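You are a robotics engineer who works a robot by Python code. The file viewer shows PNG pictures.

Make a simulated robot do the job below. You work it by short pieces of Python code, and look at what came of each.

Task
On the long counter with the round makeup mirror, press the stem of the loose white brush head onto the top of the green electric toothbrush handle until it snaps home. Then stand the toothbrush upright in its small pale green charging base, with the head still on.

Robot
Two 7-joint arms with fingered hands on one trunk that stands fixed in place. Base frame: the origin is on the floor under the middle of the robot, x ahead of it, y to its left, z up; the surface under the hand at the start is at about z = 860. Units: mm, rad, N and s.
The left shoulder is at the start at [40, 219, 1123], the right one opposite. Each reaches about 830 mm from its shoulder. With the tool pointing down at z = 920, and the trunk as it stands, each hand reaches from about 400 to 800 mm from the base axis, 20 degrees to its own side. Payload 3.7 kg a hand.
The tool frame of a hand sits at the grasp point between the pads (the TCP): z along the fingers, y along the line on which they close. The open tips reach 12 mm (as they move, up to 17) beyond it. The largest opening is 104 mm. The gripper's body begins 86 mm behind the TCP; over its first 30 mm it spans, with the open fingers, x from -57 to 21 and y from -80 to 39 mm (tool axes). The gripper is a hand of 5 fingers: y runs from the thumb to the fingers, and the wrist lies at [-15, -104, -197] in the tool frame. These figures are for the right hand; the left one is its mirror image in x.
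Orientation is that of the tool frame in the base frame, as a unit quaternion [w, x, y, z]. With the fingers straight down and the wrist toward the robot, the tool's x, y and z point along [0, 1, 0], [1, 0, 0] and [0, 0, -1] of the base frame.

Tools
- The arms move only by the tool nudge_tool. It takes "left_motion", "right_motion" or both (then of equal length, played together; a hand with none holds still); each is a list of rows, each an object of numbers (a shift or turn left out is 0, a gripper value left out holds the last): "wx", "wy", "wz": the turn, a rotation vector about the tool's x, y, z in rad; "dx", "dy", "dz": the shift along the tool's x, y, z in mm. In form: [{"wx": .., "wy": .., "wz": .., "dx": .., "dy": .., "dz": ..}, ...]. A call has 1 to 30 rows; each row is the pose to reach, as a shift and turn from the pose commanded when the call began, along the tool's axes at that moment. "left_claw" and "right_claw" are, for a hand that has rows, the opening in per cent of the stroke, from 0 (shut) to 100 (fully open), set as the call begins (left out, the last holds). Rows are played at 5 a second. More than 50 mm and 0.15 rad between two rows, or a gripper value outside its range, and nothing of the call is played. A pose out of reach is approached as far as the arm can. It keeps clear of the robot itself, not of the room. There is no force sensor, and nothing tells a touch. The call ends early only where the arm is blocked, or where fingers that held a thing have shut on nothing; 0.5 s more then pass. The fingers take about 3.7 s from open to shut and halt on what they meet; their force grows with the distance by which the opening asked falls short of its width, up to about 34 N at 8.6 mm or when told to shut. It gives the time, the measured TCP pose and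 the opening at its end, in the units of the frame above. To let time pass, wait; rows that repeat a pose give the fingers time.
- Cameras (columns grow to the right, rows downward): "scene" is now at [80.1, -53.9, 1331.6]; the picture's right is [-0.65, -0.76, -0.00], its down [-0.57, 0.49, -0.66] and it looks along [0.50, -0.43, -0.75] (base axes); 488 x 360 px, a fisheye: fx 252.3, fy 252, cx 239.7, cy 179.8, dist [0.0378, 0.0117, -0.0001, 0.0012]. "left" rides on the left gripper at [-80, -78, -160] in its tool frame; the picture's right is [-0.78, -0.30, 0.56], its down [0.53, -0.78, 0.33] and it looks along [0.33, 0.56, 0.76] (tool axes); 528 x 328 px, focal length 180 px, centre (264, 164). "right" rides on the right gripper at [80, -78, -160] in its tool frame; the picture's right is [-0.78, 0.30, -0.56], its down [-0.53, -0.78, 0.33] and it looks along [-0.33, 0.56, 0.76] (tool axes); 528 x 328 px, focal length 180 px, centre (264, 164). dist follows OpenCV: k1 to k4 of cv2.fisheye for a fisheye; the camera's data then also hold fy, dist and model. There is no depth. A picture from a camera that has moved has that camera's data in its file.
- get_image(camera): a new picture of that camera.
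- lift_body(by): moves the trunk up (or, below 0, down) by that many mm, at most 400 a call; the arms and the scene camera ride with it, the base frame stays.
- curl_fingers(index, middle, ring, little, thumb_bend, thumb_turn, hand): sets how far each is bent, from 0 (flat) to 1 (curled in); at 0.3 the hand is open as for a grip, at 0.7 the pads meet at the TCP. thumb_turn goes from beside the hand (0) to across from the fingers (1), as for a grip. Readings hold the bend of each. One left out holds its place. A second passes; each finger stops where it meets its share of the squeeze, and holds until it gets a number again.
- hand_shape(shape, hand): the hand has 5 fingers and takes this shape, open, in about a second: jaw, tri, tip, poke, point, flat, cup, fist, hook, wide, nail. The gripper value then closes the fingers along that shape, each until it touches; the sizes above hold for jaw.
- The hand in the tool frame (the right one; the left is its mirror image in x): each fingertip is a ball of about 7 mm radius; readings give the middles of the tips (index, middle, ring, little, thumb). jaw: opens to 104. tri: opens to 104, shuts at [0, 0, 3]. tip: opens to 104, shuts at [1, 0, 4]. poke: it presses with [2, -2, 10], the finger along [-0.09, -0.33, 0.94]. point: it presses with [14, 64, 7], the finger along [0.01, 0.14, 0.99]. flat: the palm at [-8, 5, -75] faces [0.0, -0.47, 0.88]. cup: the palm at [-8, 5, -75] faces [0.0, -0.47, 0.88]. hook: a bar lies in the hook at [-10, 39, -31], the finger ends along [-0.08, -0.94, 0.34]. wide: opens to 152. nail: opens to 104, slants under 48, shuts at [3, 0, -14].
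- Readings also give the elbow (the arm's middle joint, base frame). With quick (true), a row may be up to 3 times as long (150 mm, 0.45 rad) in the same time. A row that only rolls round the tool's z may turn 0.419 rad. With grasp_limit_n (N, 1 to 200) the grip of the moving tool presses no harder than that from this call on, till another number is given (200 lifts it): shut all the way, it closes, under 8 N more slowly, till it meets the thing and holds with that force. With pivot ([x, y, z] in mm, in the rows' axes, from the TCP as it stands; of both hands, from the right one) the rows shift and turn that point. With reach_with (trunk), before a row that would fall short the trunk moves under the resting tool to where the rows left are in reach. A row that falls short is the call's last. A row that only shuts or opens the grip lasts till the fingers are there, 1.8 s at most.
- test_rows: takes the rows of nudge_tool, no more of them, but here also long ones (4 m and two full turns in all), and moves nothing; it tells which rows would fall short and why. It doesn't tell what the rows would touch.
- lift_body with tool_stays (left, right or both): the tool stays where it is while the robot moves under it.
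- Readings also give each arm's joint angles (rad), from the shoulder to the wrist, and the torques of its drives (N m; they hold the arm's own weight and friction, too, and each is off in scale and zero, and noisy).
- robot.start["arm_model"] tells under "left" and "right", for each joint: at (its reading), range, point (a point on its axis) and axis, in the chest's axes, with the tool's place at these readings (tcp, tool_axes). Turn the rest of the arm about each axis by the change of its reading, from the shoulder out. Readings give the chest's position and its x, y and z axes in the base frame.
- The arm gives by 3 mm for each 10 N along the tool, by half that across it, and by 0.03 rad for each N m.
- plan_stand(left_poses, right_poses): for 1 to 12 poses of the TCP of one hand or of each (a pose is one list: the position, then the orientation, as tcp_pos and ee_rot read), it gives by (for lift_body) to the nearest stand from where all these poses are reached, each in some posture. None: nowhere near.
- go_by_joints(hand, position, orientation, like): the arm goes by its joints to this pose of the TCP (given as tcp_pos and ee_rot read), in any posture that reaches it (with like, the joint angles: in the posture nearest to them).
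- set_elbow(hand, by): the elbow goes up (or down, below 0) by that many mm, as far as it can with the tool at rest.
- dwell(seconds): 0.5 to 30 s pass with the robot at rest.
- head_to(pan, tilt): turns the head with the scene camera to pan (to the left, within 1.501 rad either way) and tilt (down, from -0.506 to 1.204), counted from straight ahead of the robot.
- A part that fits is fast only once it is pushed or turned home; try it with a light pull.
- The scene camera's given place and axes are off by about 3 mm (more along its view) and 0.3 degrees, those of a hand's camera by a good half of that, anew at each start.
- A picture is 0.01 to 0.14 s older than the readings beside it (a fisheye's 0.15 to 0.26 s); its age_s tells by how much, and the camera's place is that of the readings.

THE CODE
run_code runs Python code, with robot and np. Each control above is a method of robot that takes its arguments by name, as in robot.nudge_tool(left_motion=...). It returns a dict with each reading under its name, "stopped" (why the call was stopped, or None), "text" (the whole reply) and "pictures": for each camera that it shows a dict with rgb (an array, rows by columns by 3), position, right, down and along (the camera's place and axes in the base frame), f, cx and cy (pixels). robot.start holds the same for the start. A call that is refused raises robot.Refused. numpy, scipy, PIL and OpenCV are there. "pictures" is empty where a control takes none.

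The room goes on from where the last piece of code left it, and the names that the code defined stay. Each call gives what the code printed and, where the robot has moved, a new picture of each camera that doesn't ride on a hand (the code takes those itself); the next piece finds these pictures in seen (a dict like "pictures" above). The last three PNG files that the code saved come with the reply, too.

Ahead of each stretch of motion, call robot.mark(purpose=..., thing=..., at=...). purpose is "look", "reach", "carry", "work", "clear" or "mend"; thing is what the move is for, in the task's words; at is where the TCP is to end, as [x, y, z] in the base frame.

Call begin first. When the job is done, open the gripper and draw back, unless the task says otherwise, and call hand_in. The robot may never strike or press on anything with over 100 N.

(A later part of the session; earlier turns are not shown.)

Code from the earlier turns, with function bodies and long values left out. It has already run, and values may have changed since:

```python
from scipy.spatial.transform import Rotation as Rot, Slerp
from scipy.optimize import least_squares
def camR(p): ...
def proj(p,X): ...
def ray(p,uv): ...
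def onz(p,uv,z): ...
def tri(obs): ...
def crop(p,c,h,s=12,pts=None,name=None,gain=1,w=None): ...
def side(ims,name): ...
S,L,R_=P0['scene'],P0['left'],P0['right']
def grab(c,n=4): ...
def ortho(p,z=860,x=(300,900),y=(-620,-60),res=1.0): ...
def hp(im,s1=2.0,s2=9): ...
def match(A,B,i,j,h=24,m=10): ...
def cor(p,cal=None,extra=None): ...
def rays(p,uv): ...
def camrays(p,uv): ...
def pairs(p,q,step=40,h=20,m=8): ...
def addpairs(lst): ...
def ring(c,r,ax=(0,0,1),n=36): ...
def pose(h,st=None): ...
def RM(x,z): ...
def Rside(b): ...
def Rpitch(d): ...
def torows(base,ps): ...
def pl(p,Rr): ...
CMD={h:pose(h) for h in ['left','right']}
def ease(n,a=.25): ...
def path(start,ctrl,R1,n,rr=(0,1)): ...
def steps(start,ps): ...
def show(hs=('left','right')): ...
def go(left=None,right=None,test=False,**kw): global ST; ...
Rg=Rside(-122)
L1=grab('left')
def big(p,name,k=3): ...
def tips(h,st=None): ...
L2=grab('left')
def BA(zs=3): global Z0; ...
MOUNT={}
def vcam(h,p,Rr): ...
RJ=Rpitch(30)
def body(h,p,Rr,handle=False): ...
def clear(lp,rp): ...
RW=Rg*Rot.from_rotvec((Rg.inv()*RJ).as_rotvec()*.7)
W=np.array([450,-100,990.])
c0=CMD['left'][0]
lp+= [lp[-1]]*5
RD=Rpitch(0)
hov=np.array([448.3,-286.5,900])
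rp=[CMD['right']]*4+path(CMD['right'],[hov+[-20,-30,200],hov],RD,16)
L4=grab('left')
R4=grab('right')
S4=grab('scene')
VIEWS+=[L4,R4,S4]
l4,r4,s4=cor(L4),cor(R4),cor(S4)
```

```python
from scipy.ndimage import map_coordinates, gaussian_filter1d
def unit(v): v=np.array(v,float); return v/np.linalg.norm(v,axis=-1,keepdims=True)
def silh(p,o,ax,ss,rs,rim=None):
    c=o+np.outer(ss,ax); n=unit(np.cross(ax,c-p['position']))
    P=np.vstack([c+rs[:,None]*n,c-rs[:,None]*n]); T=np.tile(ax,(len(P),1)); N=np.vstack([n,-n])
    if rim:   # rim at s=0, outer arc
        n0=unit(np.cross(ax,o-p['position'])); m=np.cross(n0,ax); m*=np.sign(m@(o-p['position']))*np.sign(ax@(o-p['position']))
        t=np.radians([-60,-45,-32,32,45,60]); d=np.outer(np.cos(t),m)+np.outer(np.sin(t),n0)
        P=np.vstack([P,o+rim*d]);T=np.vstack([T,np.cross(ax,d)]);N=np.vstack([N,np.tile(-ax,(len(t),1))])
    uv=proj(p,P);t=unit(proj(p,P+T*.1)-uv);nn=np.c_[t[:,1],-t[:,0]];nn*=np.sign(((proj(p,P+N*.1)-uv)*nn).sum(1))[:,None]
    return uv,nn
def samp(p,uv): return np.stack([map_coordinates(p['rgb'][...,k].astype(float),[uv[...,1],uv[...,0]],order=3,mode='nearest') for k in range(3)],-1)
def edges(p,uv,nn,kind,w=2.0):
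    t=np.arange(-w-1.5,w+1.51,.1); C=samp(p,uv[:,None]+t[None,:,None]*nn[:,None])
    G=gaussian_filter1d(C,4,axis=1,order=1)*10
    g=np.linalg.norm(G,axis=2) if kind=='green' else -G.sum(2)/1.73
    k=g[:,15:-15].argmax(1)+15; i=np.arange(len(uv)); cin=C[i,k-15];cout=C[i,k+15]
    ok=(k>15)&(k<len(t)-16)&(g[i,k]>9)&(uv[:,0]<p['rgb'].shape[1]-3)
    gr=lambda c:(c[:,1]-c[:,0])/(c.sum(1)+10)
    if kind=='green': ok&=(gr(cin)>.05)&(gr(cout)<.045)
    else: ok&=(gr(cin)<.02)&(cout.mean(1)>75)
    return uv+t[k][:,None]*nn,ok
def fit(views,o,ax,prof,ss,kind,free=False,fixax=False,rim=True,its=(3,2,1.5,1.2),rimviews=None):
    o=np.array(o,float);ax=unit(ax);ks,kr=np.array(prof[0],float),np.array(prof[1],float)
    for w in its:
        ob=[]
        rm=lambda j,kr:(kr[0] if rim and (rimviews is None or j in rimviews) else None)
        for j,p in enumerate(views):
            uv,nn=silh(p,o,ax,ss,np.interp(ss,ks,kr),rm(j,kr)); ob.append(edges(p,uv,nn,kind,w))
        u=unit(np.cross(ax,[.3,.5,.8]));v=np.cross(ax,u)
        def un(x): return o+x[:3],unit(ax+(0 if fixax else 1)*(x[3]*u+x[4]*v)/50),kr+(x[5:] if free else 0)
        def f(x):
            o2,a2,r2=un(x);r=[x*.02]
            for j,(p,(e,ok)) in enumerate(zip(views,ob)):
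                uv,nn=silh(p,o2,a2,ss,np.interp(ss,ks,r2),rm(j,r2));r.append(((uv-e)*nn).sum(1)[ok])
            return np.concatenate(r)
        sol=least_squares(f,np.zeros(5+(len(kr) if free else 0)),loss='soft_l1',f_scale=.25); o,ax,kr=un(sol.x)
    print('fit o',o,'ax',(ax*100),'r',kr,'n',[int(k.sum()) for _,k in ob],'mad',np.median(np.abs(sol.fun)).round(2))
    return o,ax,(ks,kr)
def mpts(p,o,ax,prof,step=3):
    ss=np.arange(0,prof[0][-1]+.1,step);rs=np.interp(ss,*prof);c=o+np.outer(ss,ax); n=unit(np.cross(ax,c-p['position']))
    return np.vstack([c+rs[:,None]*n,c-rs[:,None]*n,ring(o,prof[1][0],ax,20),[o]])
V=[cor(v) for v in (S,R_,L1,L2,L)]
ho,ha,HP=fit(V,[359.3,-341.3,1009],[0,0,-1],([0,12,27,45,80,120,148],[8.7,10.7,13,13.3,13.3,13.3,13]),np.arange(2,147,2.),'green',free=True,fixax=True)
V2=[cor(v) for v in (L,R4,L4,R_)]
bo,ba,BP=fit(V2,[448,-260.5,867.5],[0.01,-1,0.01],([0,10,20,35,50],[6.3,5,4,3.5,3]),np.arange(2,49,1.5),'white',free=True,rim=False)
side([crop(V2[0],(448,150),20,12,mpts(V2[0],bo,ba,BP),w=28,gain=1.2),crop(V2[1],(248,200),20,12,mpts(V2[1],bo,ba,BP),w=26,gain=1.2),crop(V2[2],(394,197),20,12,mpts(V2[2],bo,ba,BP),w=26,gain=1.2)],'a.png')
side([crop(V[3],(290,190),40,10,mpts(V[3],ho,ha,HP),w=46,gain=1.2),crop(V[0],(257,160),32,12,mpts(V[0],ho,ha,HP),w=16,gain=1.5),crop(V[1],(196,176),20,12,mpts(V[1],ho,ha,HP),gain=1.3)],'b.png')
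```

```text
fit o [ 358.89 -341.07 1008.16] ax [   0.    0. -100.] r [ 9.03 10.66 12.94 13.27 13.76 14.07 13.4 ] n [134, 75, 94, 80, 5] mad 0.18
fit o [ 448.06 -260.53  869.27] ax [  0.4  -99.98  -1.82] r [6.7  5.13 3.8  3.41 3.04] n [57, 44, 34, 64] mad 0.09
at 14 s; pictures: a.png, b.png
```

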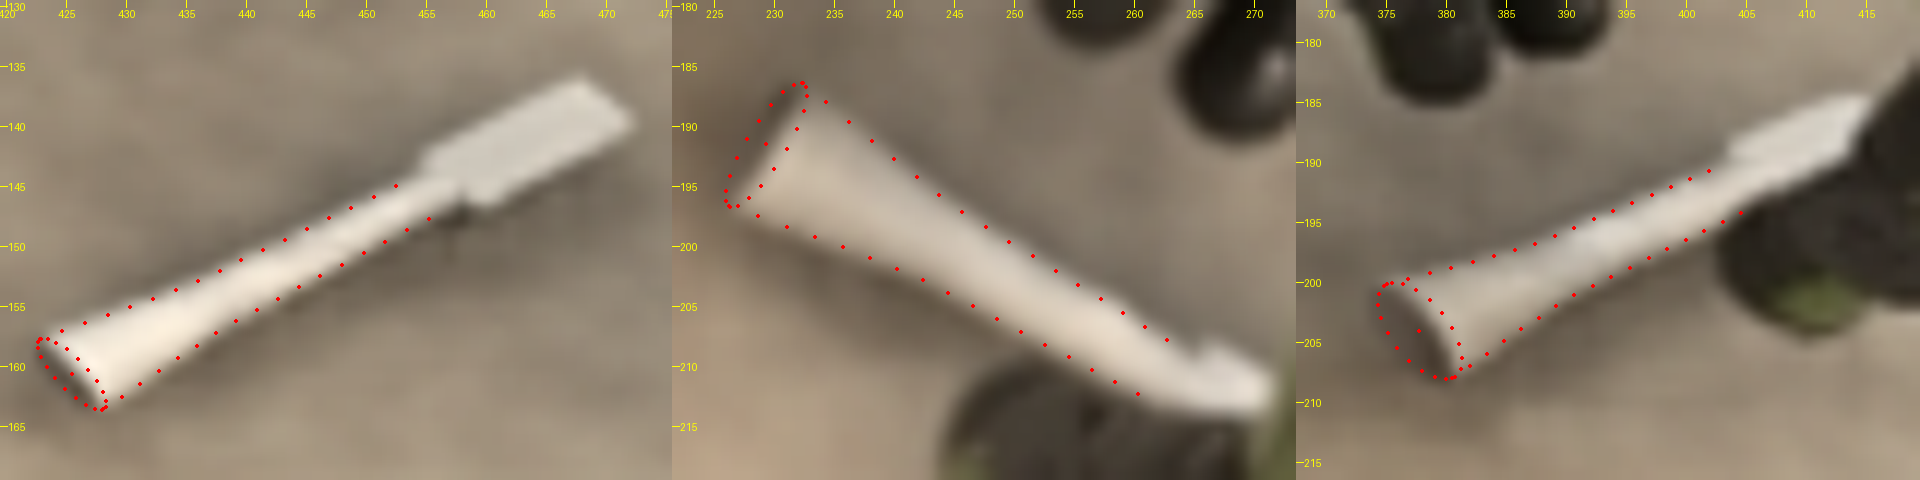

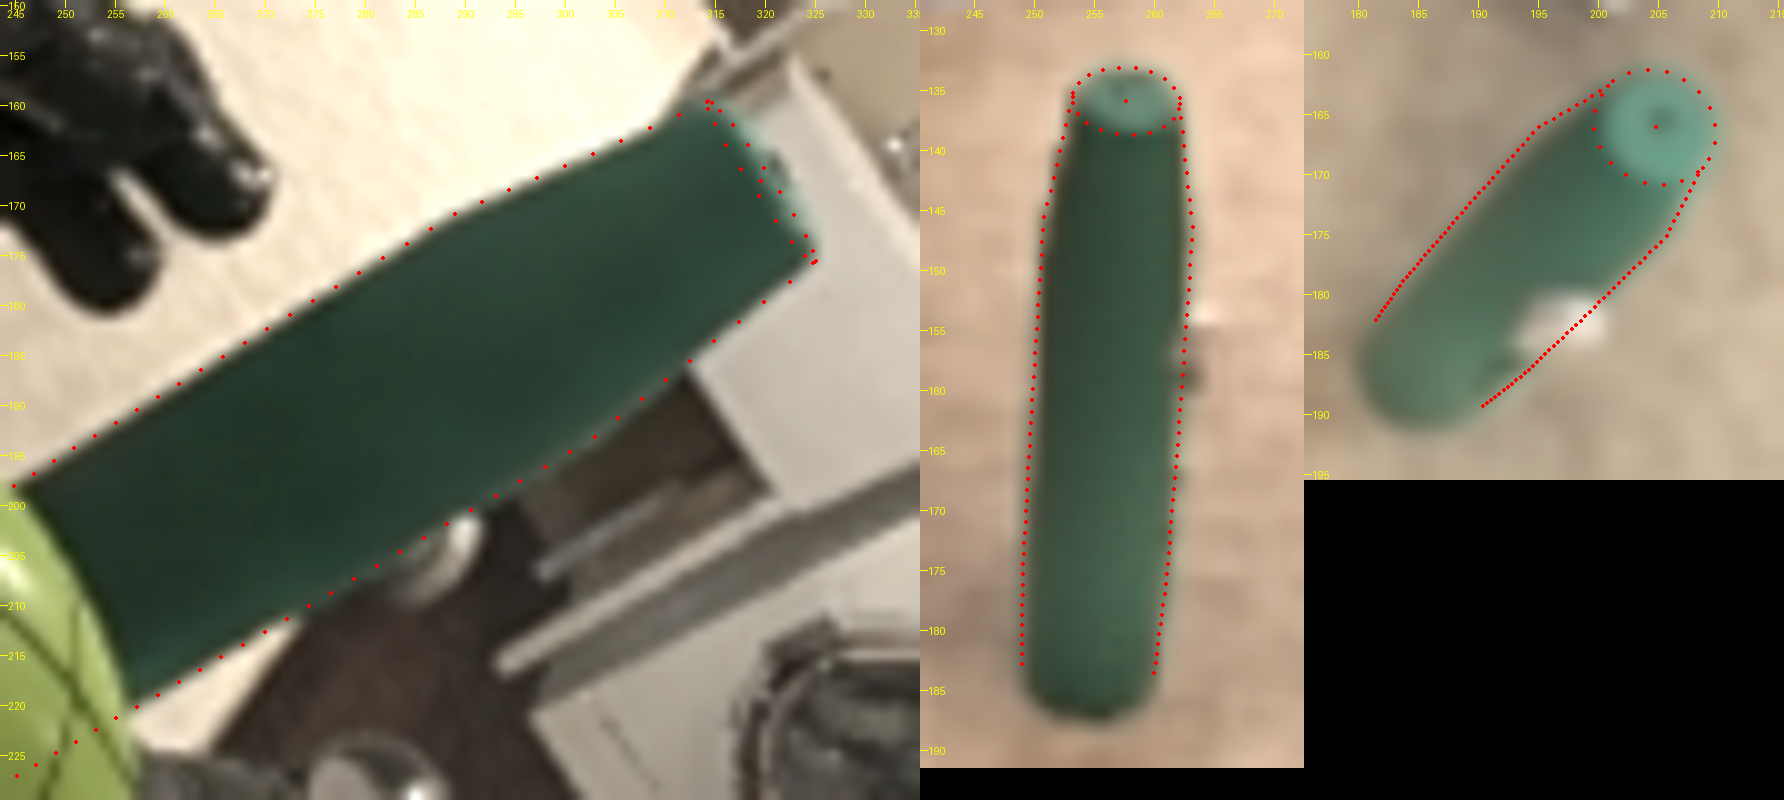

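```python
def tcp_from_cam(p,h,Rr):
    p=p.get('raw',p); return p['position']+p.get('extra',np.zeros(6))[:3]@camR(p)-Rr.apply(MOUNT[h][0])
pL,RL=pose('left');pR,RR=pose('right')
print('tcp from cam',tcp_from_cam(L4,'left',RL),tcp_from_cam(R4,'right',RR))
print(tri([(r4,(257.2,178.0)),(l4,(379.2,181.3))]),tri([(r4,(268.9,185.8)),(l4,(388.7,177.3))]),tips('right')[:2])
pL=tcp_from_cam(L4,'left',RL)
print('stub',tri([(l4,(317.6,166.8)),(s4,(155.3,154.5))]))
o,a,_=fit([l4,s4],pL+RL.apply([-60,-3,2]),RL.apply([1,0,0]),HP,np.arange(2,147,2.),'green',its=(4,3,2,1.5))
print('in tool',RL.inv().apply(o-pL),RL.inv().apply(a)*100)
side([crop(l4,(265,200),55,8,mpts(l4,o,a,HP),w=70,gain=1.4),crop(s4,(133,180),36,12,mpts(s4,o,a,HP),gain=1.7,w=32)],'a.png')
```

```text
tcp from cam [448.65 -97.95 989.66] [ 448.45 -285.75  898.  ]
(array([ 467.81, -275.87,  895.13]), [array([-0.02,  0.03]), array([-0.01, -0.02])]) (array([ 467.78, -293.49,  894.6 ]), [array([-0.03,  0.04]), array([-0.02, -0.03])]) [[ 468.49 -275.99  893.78]
 [ 469.29 -293.89  893.66]]
stub (array([ 433.65, -151.25, 1020.61]), [array([ 0.24, -1.  ]), array([-0.06,  0.51])])
fit o [ 431.34 -147.98 1021.84] ax [ 22.63  84.47 -48.51] r [ 9.03 10.66 12.94 13.27 13.76 14.07 13.4 ] n [47, 58] mad 0.25
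in tool [-61.28  -4.29  -8.02] [99.71  2.49  7.13]
at 14 s; pictures: a.png
```

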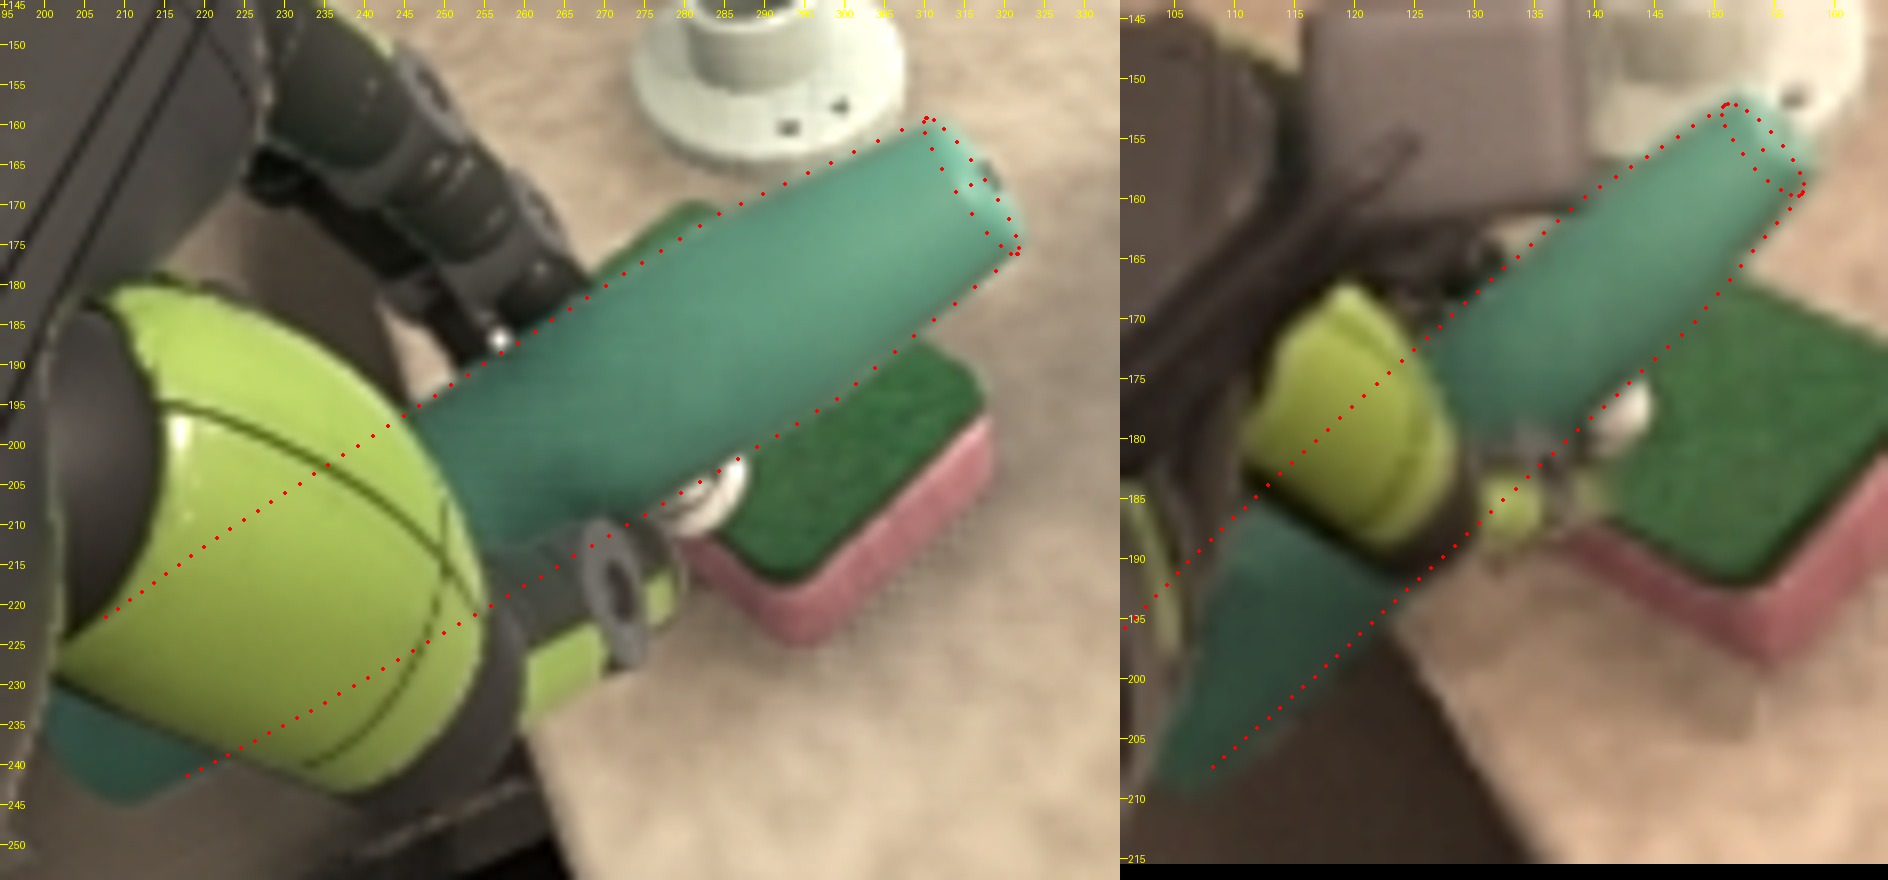

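```python
g=CMD['right'][0]+[.3,-.9,-26.3]
go(right=path(CMD['right'],[g],RD,5),right_claw=20); show(['left'])
L5=grab('left');R5=grab('right')
VIEWS+=[R5]; addpairs([(1,9),(2,9),(7,9),(6,9)]); BA()
L5['extra']=L4['extra'];L5['position']=L4['position']
l5,r5=cor(L5),cor(R5)
print('tcp from cam',tcp_from_cam(R5,'right',RD))
side([crop(r5,(250,195),32,14,tips('right'),gain=1.3),crop(l5,(392,197),32,14,tips('right'),gain=1.3)],'b.png')
crop(l5,(265,200),55,8,mpts(l4,o,a,HP),w=70,gain=1.4,name='a.png')
```

```text
t 15.4 stopped None chest [1.8, -2.5, 1123.0]
right [ 449.3 -287.   873.3] err [ 0.7  0.4 -0.4] roterr deg [0.08 0.08 0.  ] gap 20.8
    fingertips [[8.9, 17.2, 5.3], [-9.1, 16.4, 4.1], [-24.1, -7.0, -55.5], [-37.3, -7.8, -62.3], [0.3, -18.0, 2.8]]
    bend [0.62, 0.62, 0.95, 0.96, 0.62, 1.0]
    joint angles [-0.805, 2.136, 0.421, 2.182, 0.841, -0.73, 1.475]
    joint torques [7.54, 3.99, 6.28, -0.41, -0.36, 0.13, -0.04]
    elbow [181.6, -481.4, 1235.3]
t 15.4 stopped None chest [1.8, -2.5, 1123.0]
left [448.3 -97.7 990.8] err [-1.7  2.3  0.8] roterr deg [-0.13  0.24 -0.04] gap 5.6
    fingertips [[-4.1, 1.0, 0.2], [9.0, 7.4, 3.4], [23.8, -3.6, -65.4], [36.8, -4.5, -71.7], [6.2, 1.9, -3.0]]
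    bend [0.73, 0.7, 1.0, 1.0, 0.69, 1.0]
    joint angles [1.281, 0.305, -1.288, 2.114, 0.475, -1.459, 1.669]
    joint torques [17.32, -0.53, 7.2, 1.06, -1.18, 0.61, -0.04]
    elbow [336.2, 295.6, 1039.4]
(1, 9) 24; (2, 9) 31; (7, 9) 30; (6, 9) 28; 
Z0 860.53 +- 1.02 rms 0.294
{'scene': array([-1.7 ,  0.08,  4.63, -0.2 ,  0.19,  0.06]), 'left': array([ 1.55,  0.12,  1.93,  0.05, -0.15,  0.08]), 'right': array([-0.43,  0.01, -1.2 ,  0.04,  0.12,  0.06])}
[[-0.16 -0.16 -0.01 -0.03  0.   -0.  ]
 [ 0.15 -0.47 -0.11 -0.03  0.05  0.02]
 [-1.11 -0.91  0.47  0.03 -0.02  0.01]
 [ 0.35  0.34 -0.09  0.03 -0.01  0.02]
 [-1.1  -0.46 -0.51  0.07 -0.02 -0.04]
 [ 1.71  0.92  0.41 -0.02 -0.08 -0.06]
 [-0.06 -0.19  0.69 -0.03  0.01  0.09]
 [ 0.29 -0.01 -1.07 -0.03  0.05 -0.01]
 [-0.16  0.18  0.21  0.01  0.02  0.01]
 [ 0.44  0.94  0.24  0.    0.    0.02]]
tcp from cam [ 448.93 -286.82  872.95]
at 15 s; pictures: scene, b.png, a.png
```

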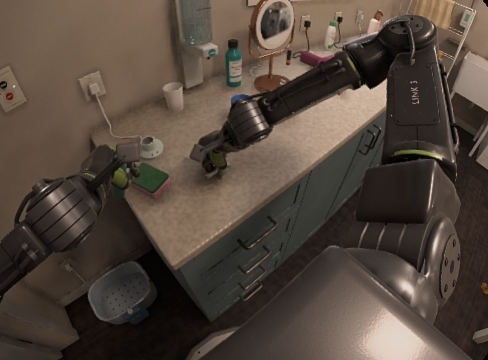

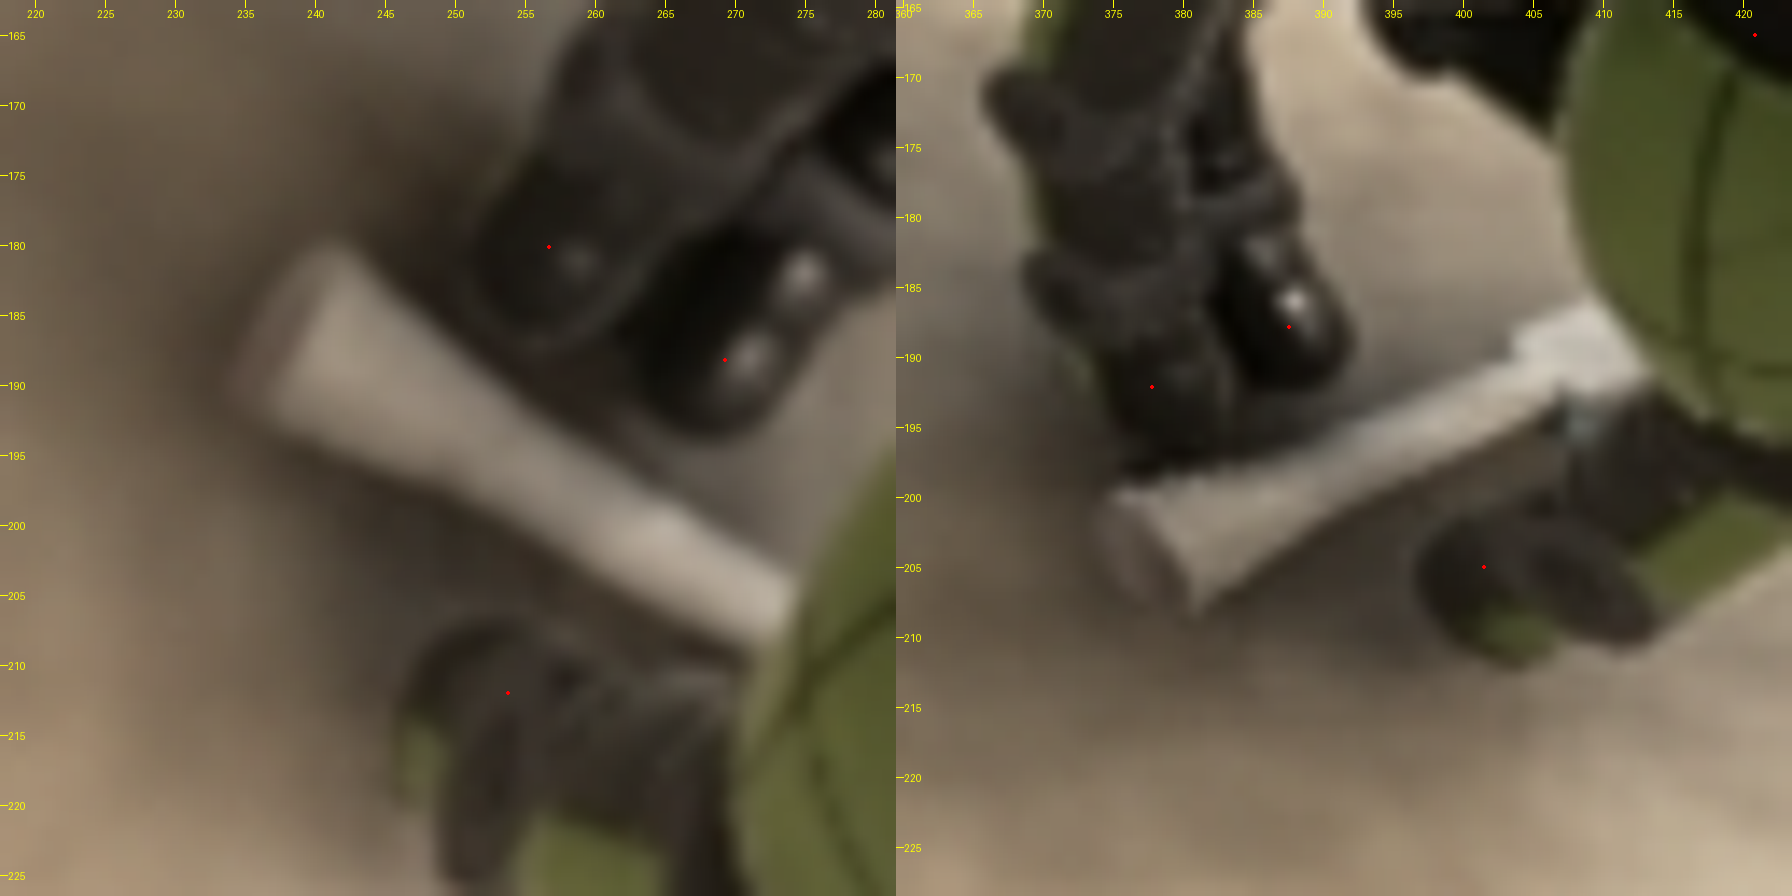

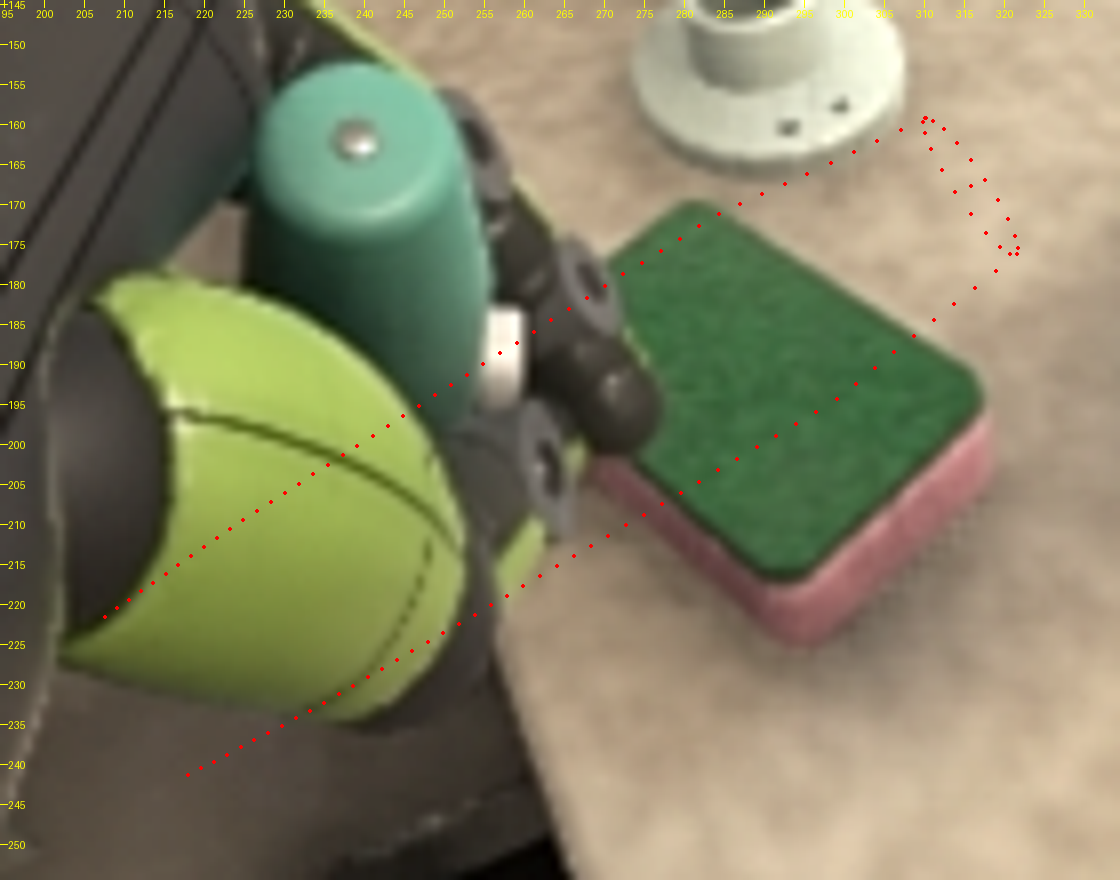

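```python
L6=grab('left',2);R6=grab('right',2);S6=grab('scene',2)
big(L6,'a.png');big(R6,'b.png');big(S6,'c.png')
print(robot.test_rows(left_motion=[{}])['text'])
```

```text
every row is in reach
left fingertips at the last pose, as now bent (base frame): [[450.0, -101.0, 993.0], [460.0, -92.0, 987.0], [436.0, -46.0, 1036.0], [436.0, -32.0, 1035.0], [452.0, -91.0, 992.0]]
at 15 s; pictures: scene, a.png, b.png, c.png
```

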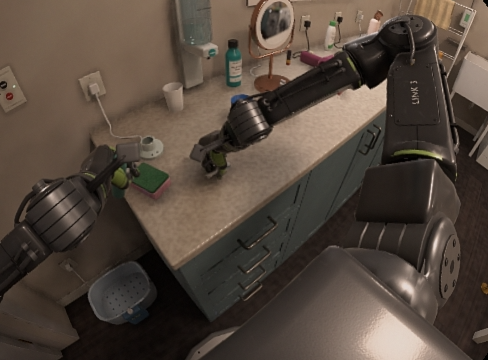

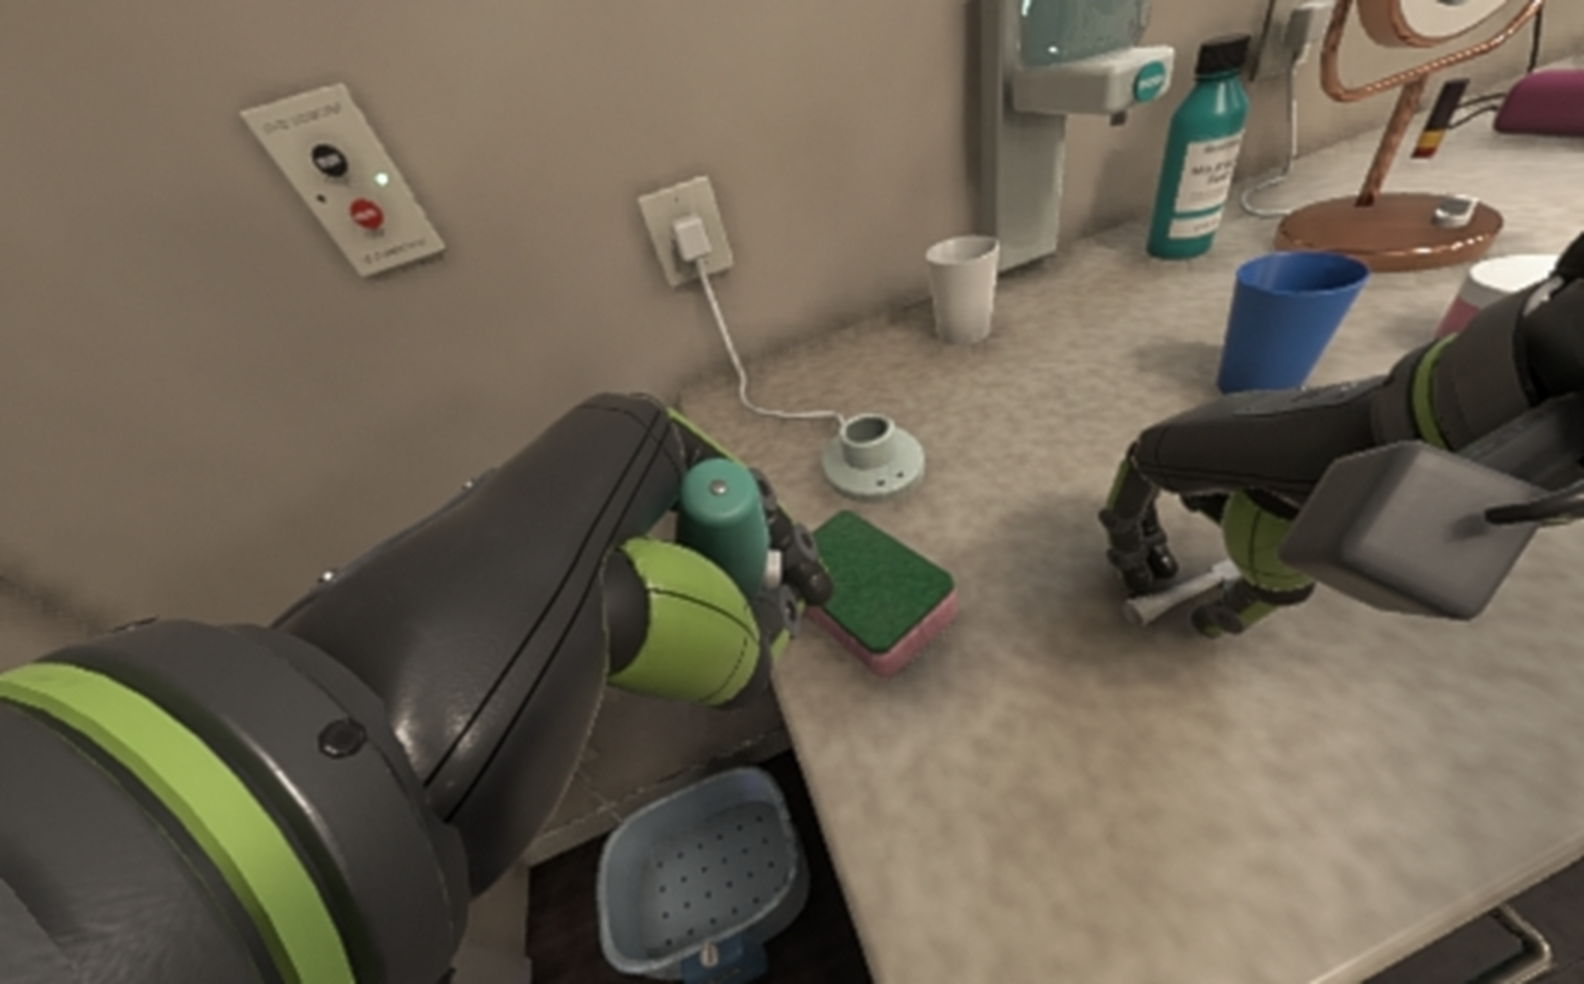

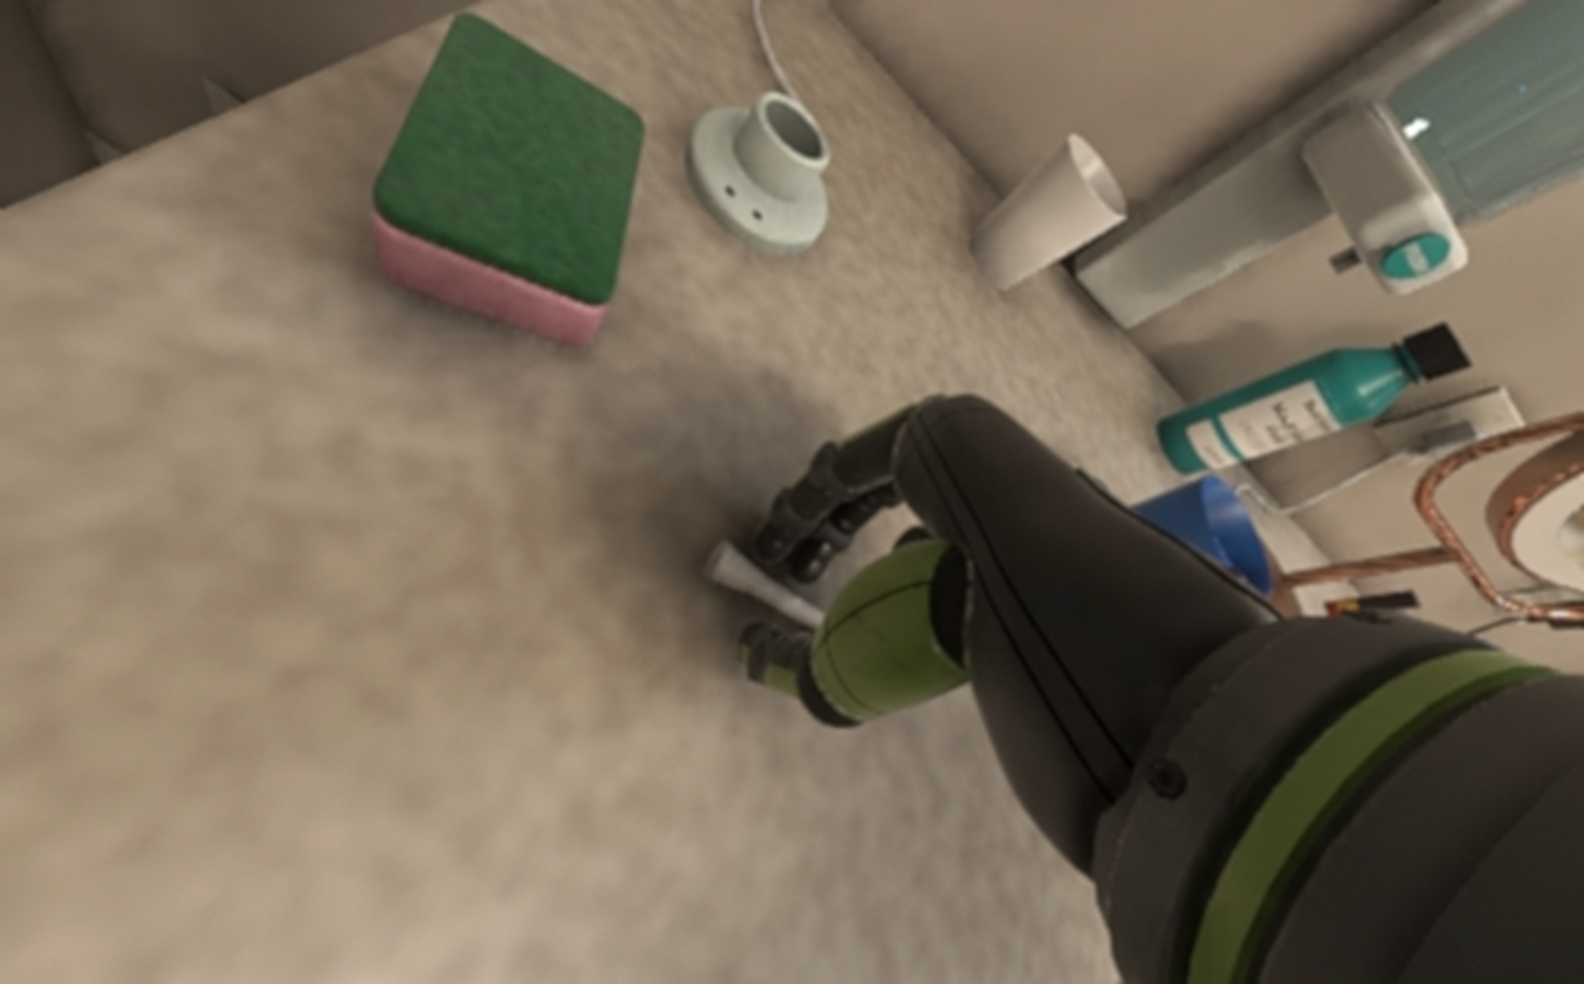

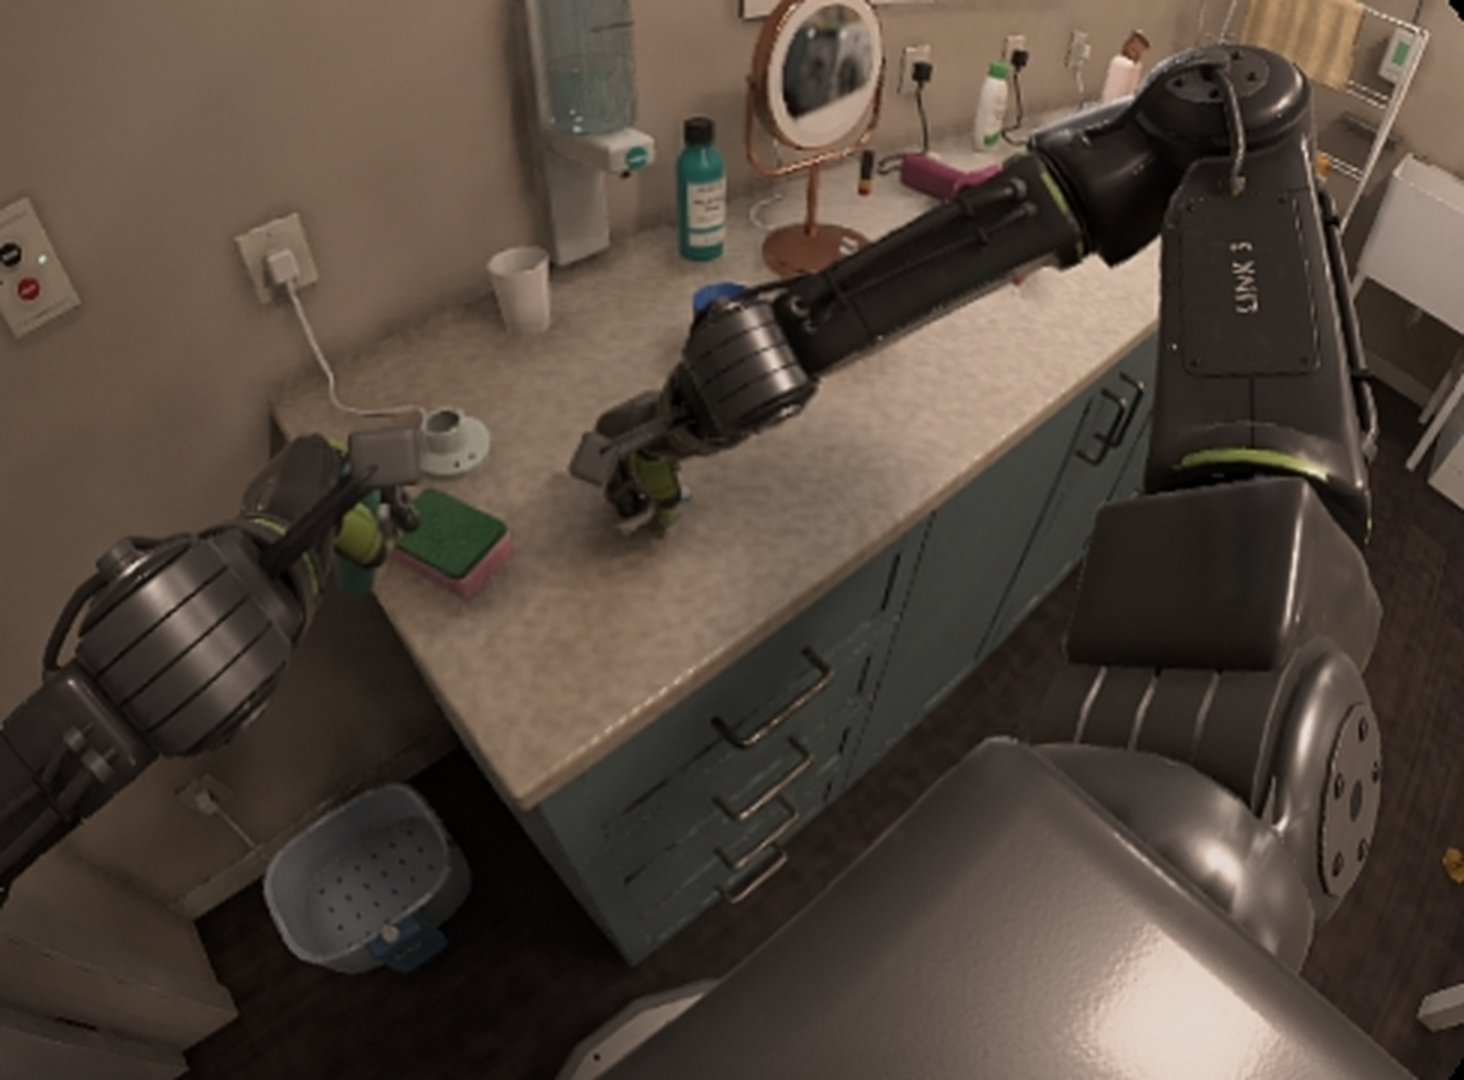

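```python
L6=grab('left',6);S6=grab('scene',8)
L6['extra']=L4['extra'];L6['position']=L4['position'];S6['extra']=S4['extra']
l6,s6=cor(L6),cor(S6)
pL=tcp_from_cam(L4,'left',RL)
side([crop(l6,(245,185),42,11,tips('left'),w=40,gain=1.5),crop(s6,(122,172),32,15,tips('left'),gain=2.4,w=28)],'a.png')
d=ray(l6,(238.8,163.0));
for w in (22,23,24): print(l6['position']+d*179.6*17.6/w)
```

```text
[ 440.39  -86.33 1051.79]
[ 435.42  -86.49 1055.57]
[ 430.86  -86.64 1059.03]
at 15 s; pictures: a.png
```

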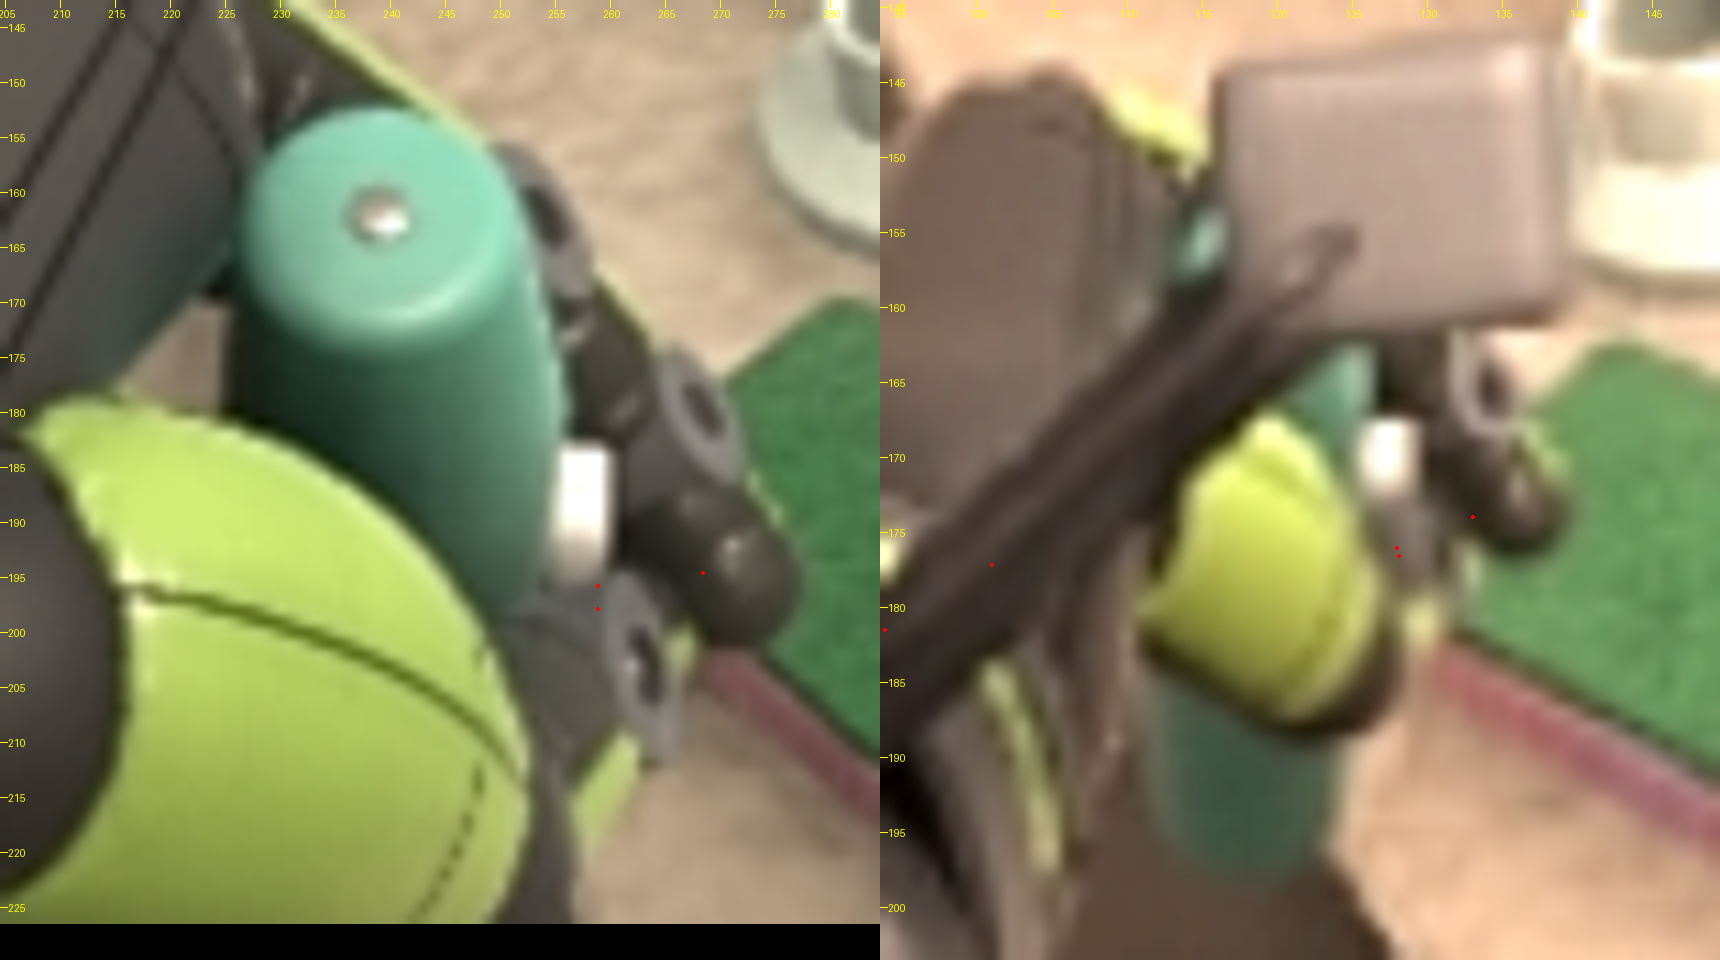

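```python
def f(x):
    o=x[:3];a=unit([x[3],x[4],-1]);b=o+148.5*a
    e=unit(np.cross(a,np.cross([np.cos(x[5]),np.sin(x[5]),0],a)));bt=o+54*a+16*e
    rg=proj(l6,ring(o+a*.7,9,a,72)); rb=proj(s6,ring(b,13.2,a,72)); rs=proj(l6,ring(o+27*a,12.95,a,72))
    return np.r_[rg[:,0].min()-226.4,rg[:,0].max()-251.4,rg[:,1].min()-152.3,rg[:,1].max()-173.8,rb[:,1].max()-198.3,rb[:,0].mean()-117.7,rs[:,0].max()-256,rs[:,0].min()-224.8,.5*(proj(l6,bt)[0]-[257.3,189]),.5*(proj(s6,bt)[0]-[127.3,170.5])]
sol=least_squares(f,[430,-86,1059,.1,.1,-1.5]);x=sol.x;o=x[:3];a=unit([x[3],x[4],-1]);print(x,sol.fun,'bottom',o+148.5*a,'tilt',np.degrees(np.arccos(-a[2])))
print('tool: top',RL.inv().apply(o-pL),'axis',RL.inv().apply(a),'gravity',RL.inv().apply([0,0,-1]))
for sx in (30,54,70,85,100): print(sx,RL.inv().apply(o+sx*a-pL))
e=unit(np.cross(a,np.cross([np.cos(x[5]),np.sin(x[5]),0],a)));print('button face',RL.inv().apply(o+54*a+18*e-pL))
for t in tips('left'): print('tip s',(t-o)@a,'r',np.linalg.norm(np.cross(t-o,a)))
side([crop(l6,(245,185),42,11,mpts(l6,o,a,HP),w=40,gain=1.5),crop(s6,(122,172),32,15,np.vstack([mpts(s6,o,a,HP),ring(o+148.5*a,13.2,a)]),gain=2.4,w=28)],'a.png')
print(RL.as_matrix())
```

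```text
[ 429.73  -87.26 1060.39    0.46    0.2    -1.91] [ 0.27  0.48 -0.18  0.15 -0.07  0.61 -0.66 -0.28 -0.19 -0.07 -0.42  0.23] bottom [490.99 -60.46 927.79] tilt 26.76278183098976
tool: top [-24.73   0.36 -69.76] axis [0.62 0.14 0.77] gravity [ 0.43 -0.27  0.86]
30 [ -6.06   4.53 -46.65]
54 [  8.87   7.87 -28.16]
70 [ 18.83  10.09 -15.83]
85 [28.16 12.18 -4.28]
100 [37.5  14.26  7.28]
button face [ -4.4    3.82 -16.7 ]
tip s 65.64944003038158 r 28.81379486704889
tip s 77.16084253077224 r 19.676723148375864
tip s 31.90465660722067 r 36.54446466885878
tip s 35.032370227052674 r 50.57088864264105
tip s 69.72948607807109 r 19.353727154560936
[[ 0.19  0.96  0.21]
 [ 0.88 -0.07 -0.47]
 [-0.43  0.27 -0.86]]
at 15 s; pictures: a.png
```

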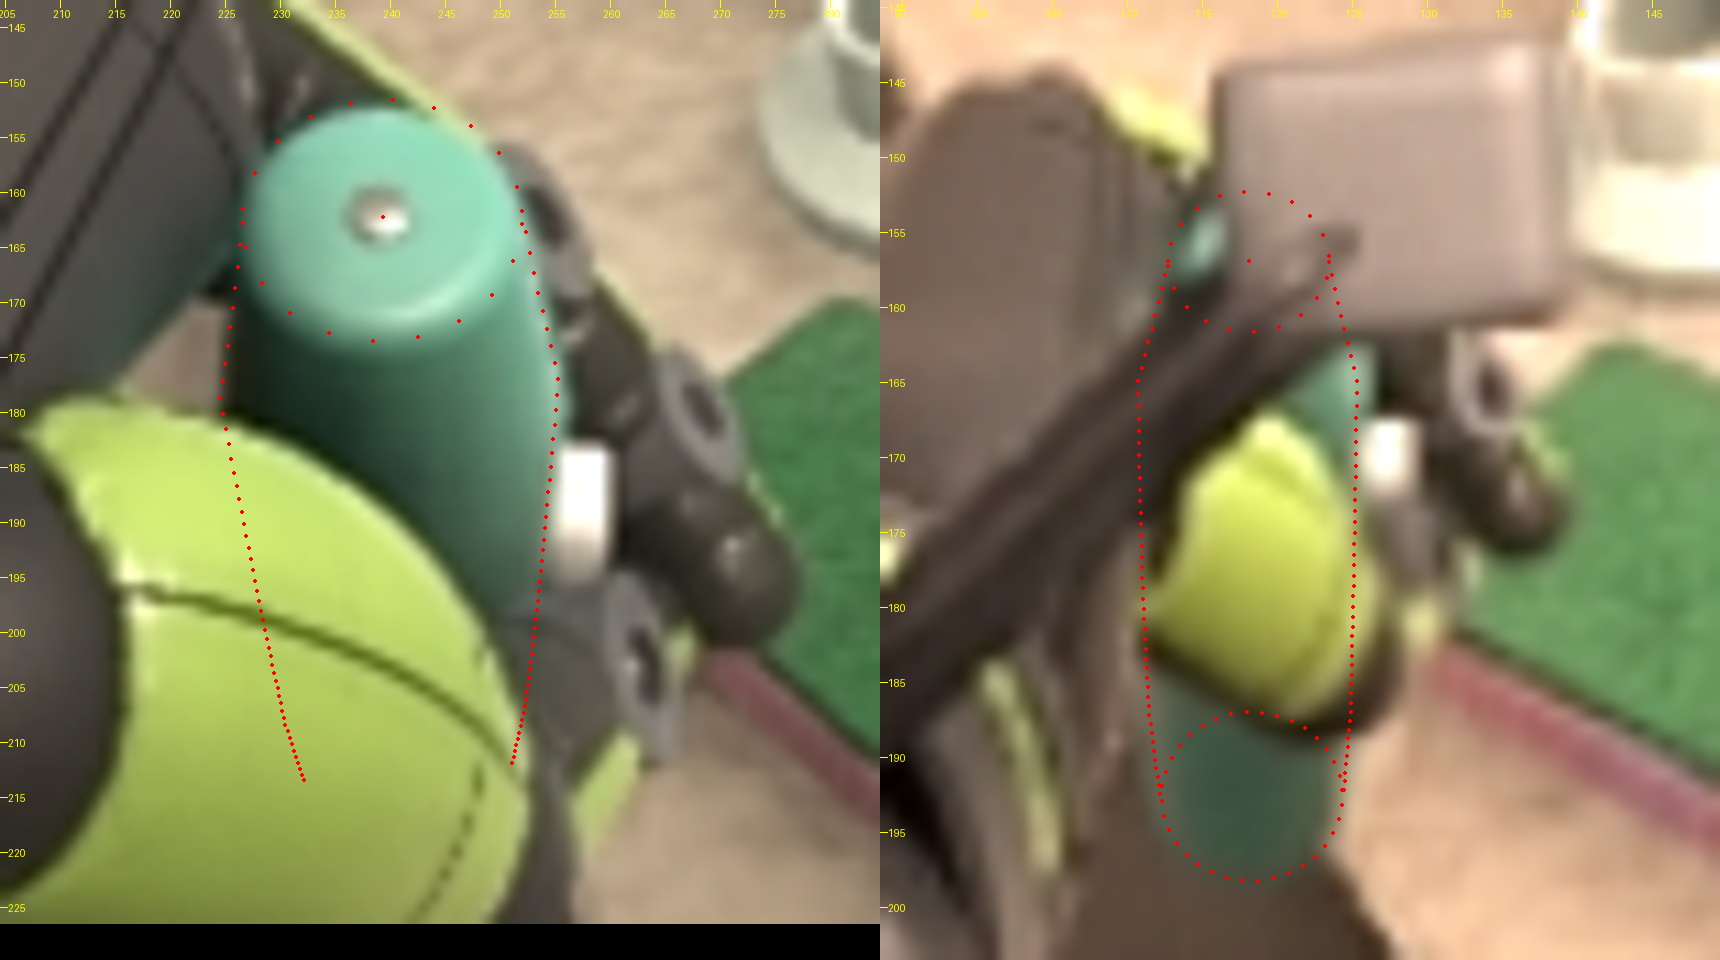

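```python
HO,HA=RL.inv().apply(o-pL),RL.inv().apply(a)     # handle in left tool frame
r6=cor(R5)
print('sponge',[onz(r6,uv,891).round() for uv in [(125,68),(202,101),(215,40),(153,4)]])
OFF={'left':pL-CMD['left'][0],'right':tcp_from_cam(R5,'right',RD)-CMD['right'][0]}; print(OFF)
def body(h,p,Rr,handle=False):
    m=1 if h=='right' else -1
    b=[(0,15,0,16),(0,-15,0,12),(0,40,-35,22),(0,-40,-40,14),(5,-38,-75,20),(-5,25,-85,26),(-35,25,-80,24),(-35,20,-45,24),(-15,-15,-115,36),(-15,-60,-138,34),(-15,-80,-165,34),(-15,-104,-197,50),(84,-85,-169,32),(45,-85,-170,20)]
    o=[(np.array(p)+Rr.apply([m*x,y,z]),rr) for x,y,z,rr in b]
    if handle: o+=[(np.array(p)+Rr.apply(HO+x*HA),12) for x in range(8,145,12)]
    return o
HB=HO+148.5*HA
def piv(ps,pt): return [(p-Rr.apply(pt)-OFF['left'],Rr) for p,Rr in ps]
b0=CMD['left'][0]+OFF['left']+CMD['left'][1].apply(HB)
bp=path((b0,CMD['left'][1]),[[445,-90,928],[440,-120,882]],CMD['left'][1],6)
lp=piv(bp,HB)
print([b[0].round() for b in bp]); print(clear(lp,[CMD['right']]*len(lp)))
go(left=lp,test=True)
```

```text
sponge [array([ 475., -129.,  891.]), array([ 494., -186.,  891.]), array([ 582., -155.,  891.]), array([558., -97., 891.])]
{'left': array([-1.28,  2.1 , -0.35]), 'right': array([ 0.33,  0.58, -0.75])}
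[array([483., -66., 928.]), array([468., -77., 924.]), array([455., -90., 917.]), array([ 446., -103.,  905.]), array([ 441., -115.,  890.]), array([ 440., -120.,  882.])]
[81, 65, 48, 34, 26, 25]
every row is in reach
left fingertips at the last pose, as now bent (base frame): [[399.0, -161.0, 947.0], [408.0, -151.0, 941.0], [385.0, -106.0, 990.0], [385.0, -91.0, 989.0], [401.0, -151.0, 946.0]]
at 15 s; pictures: scene
```

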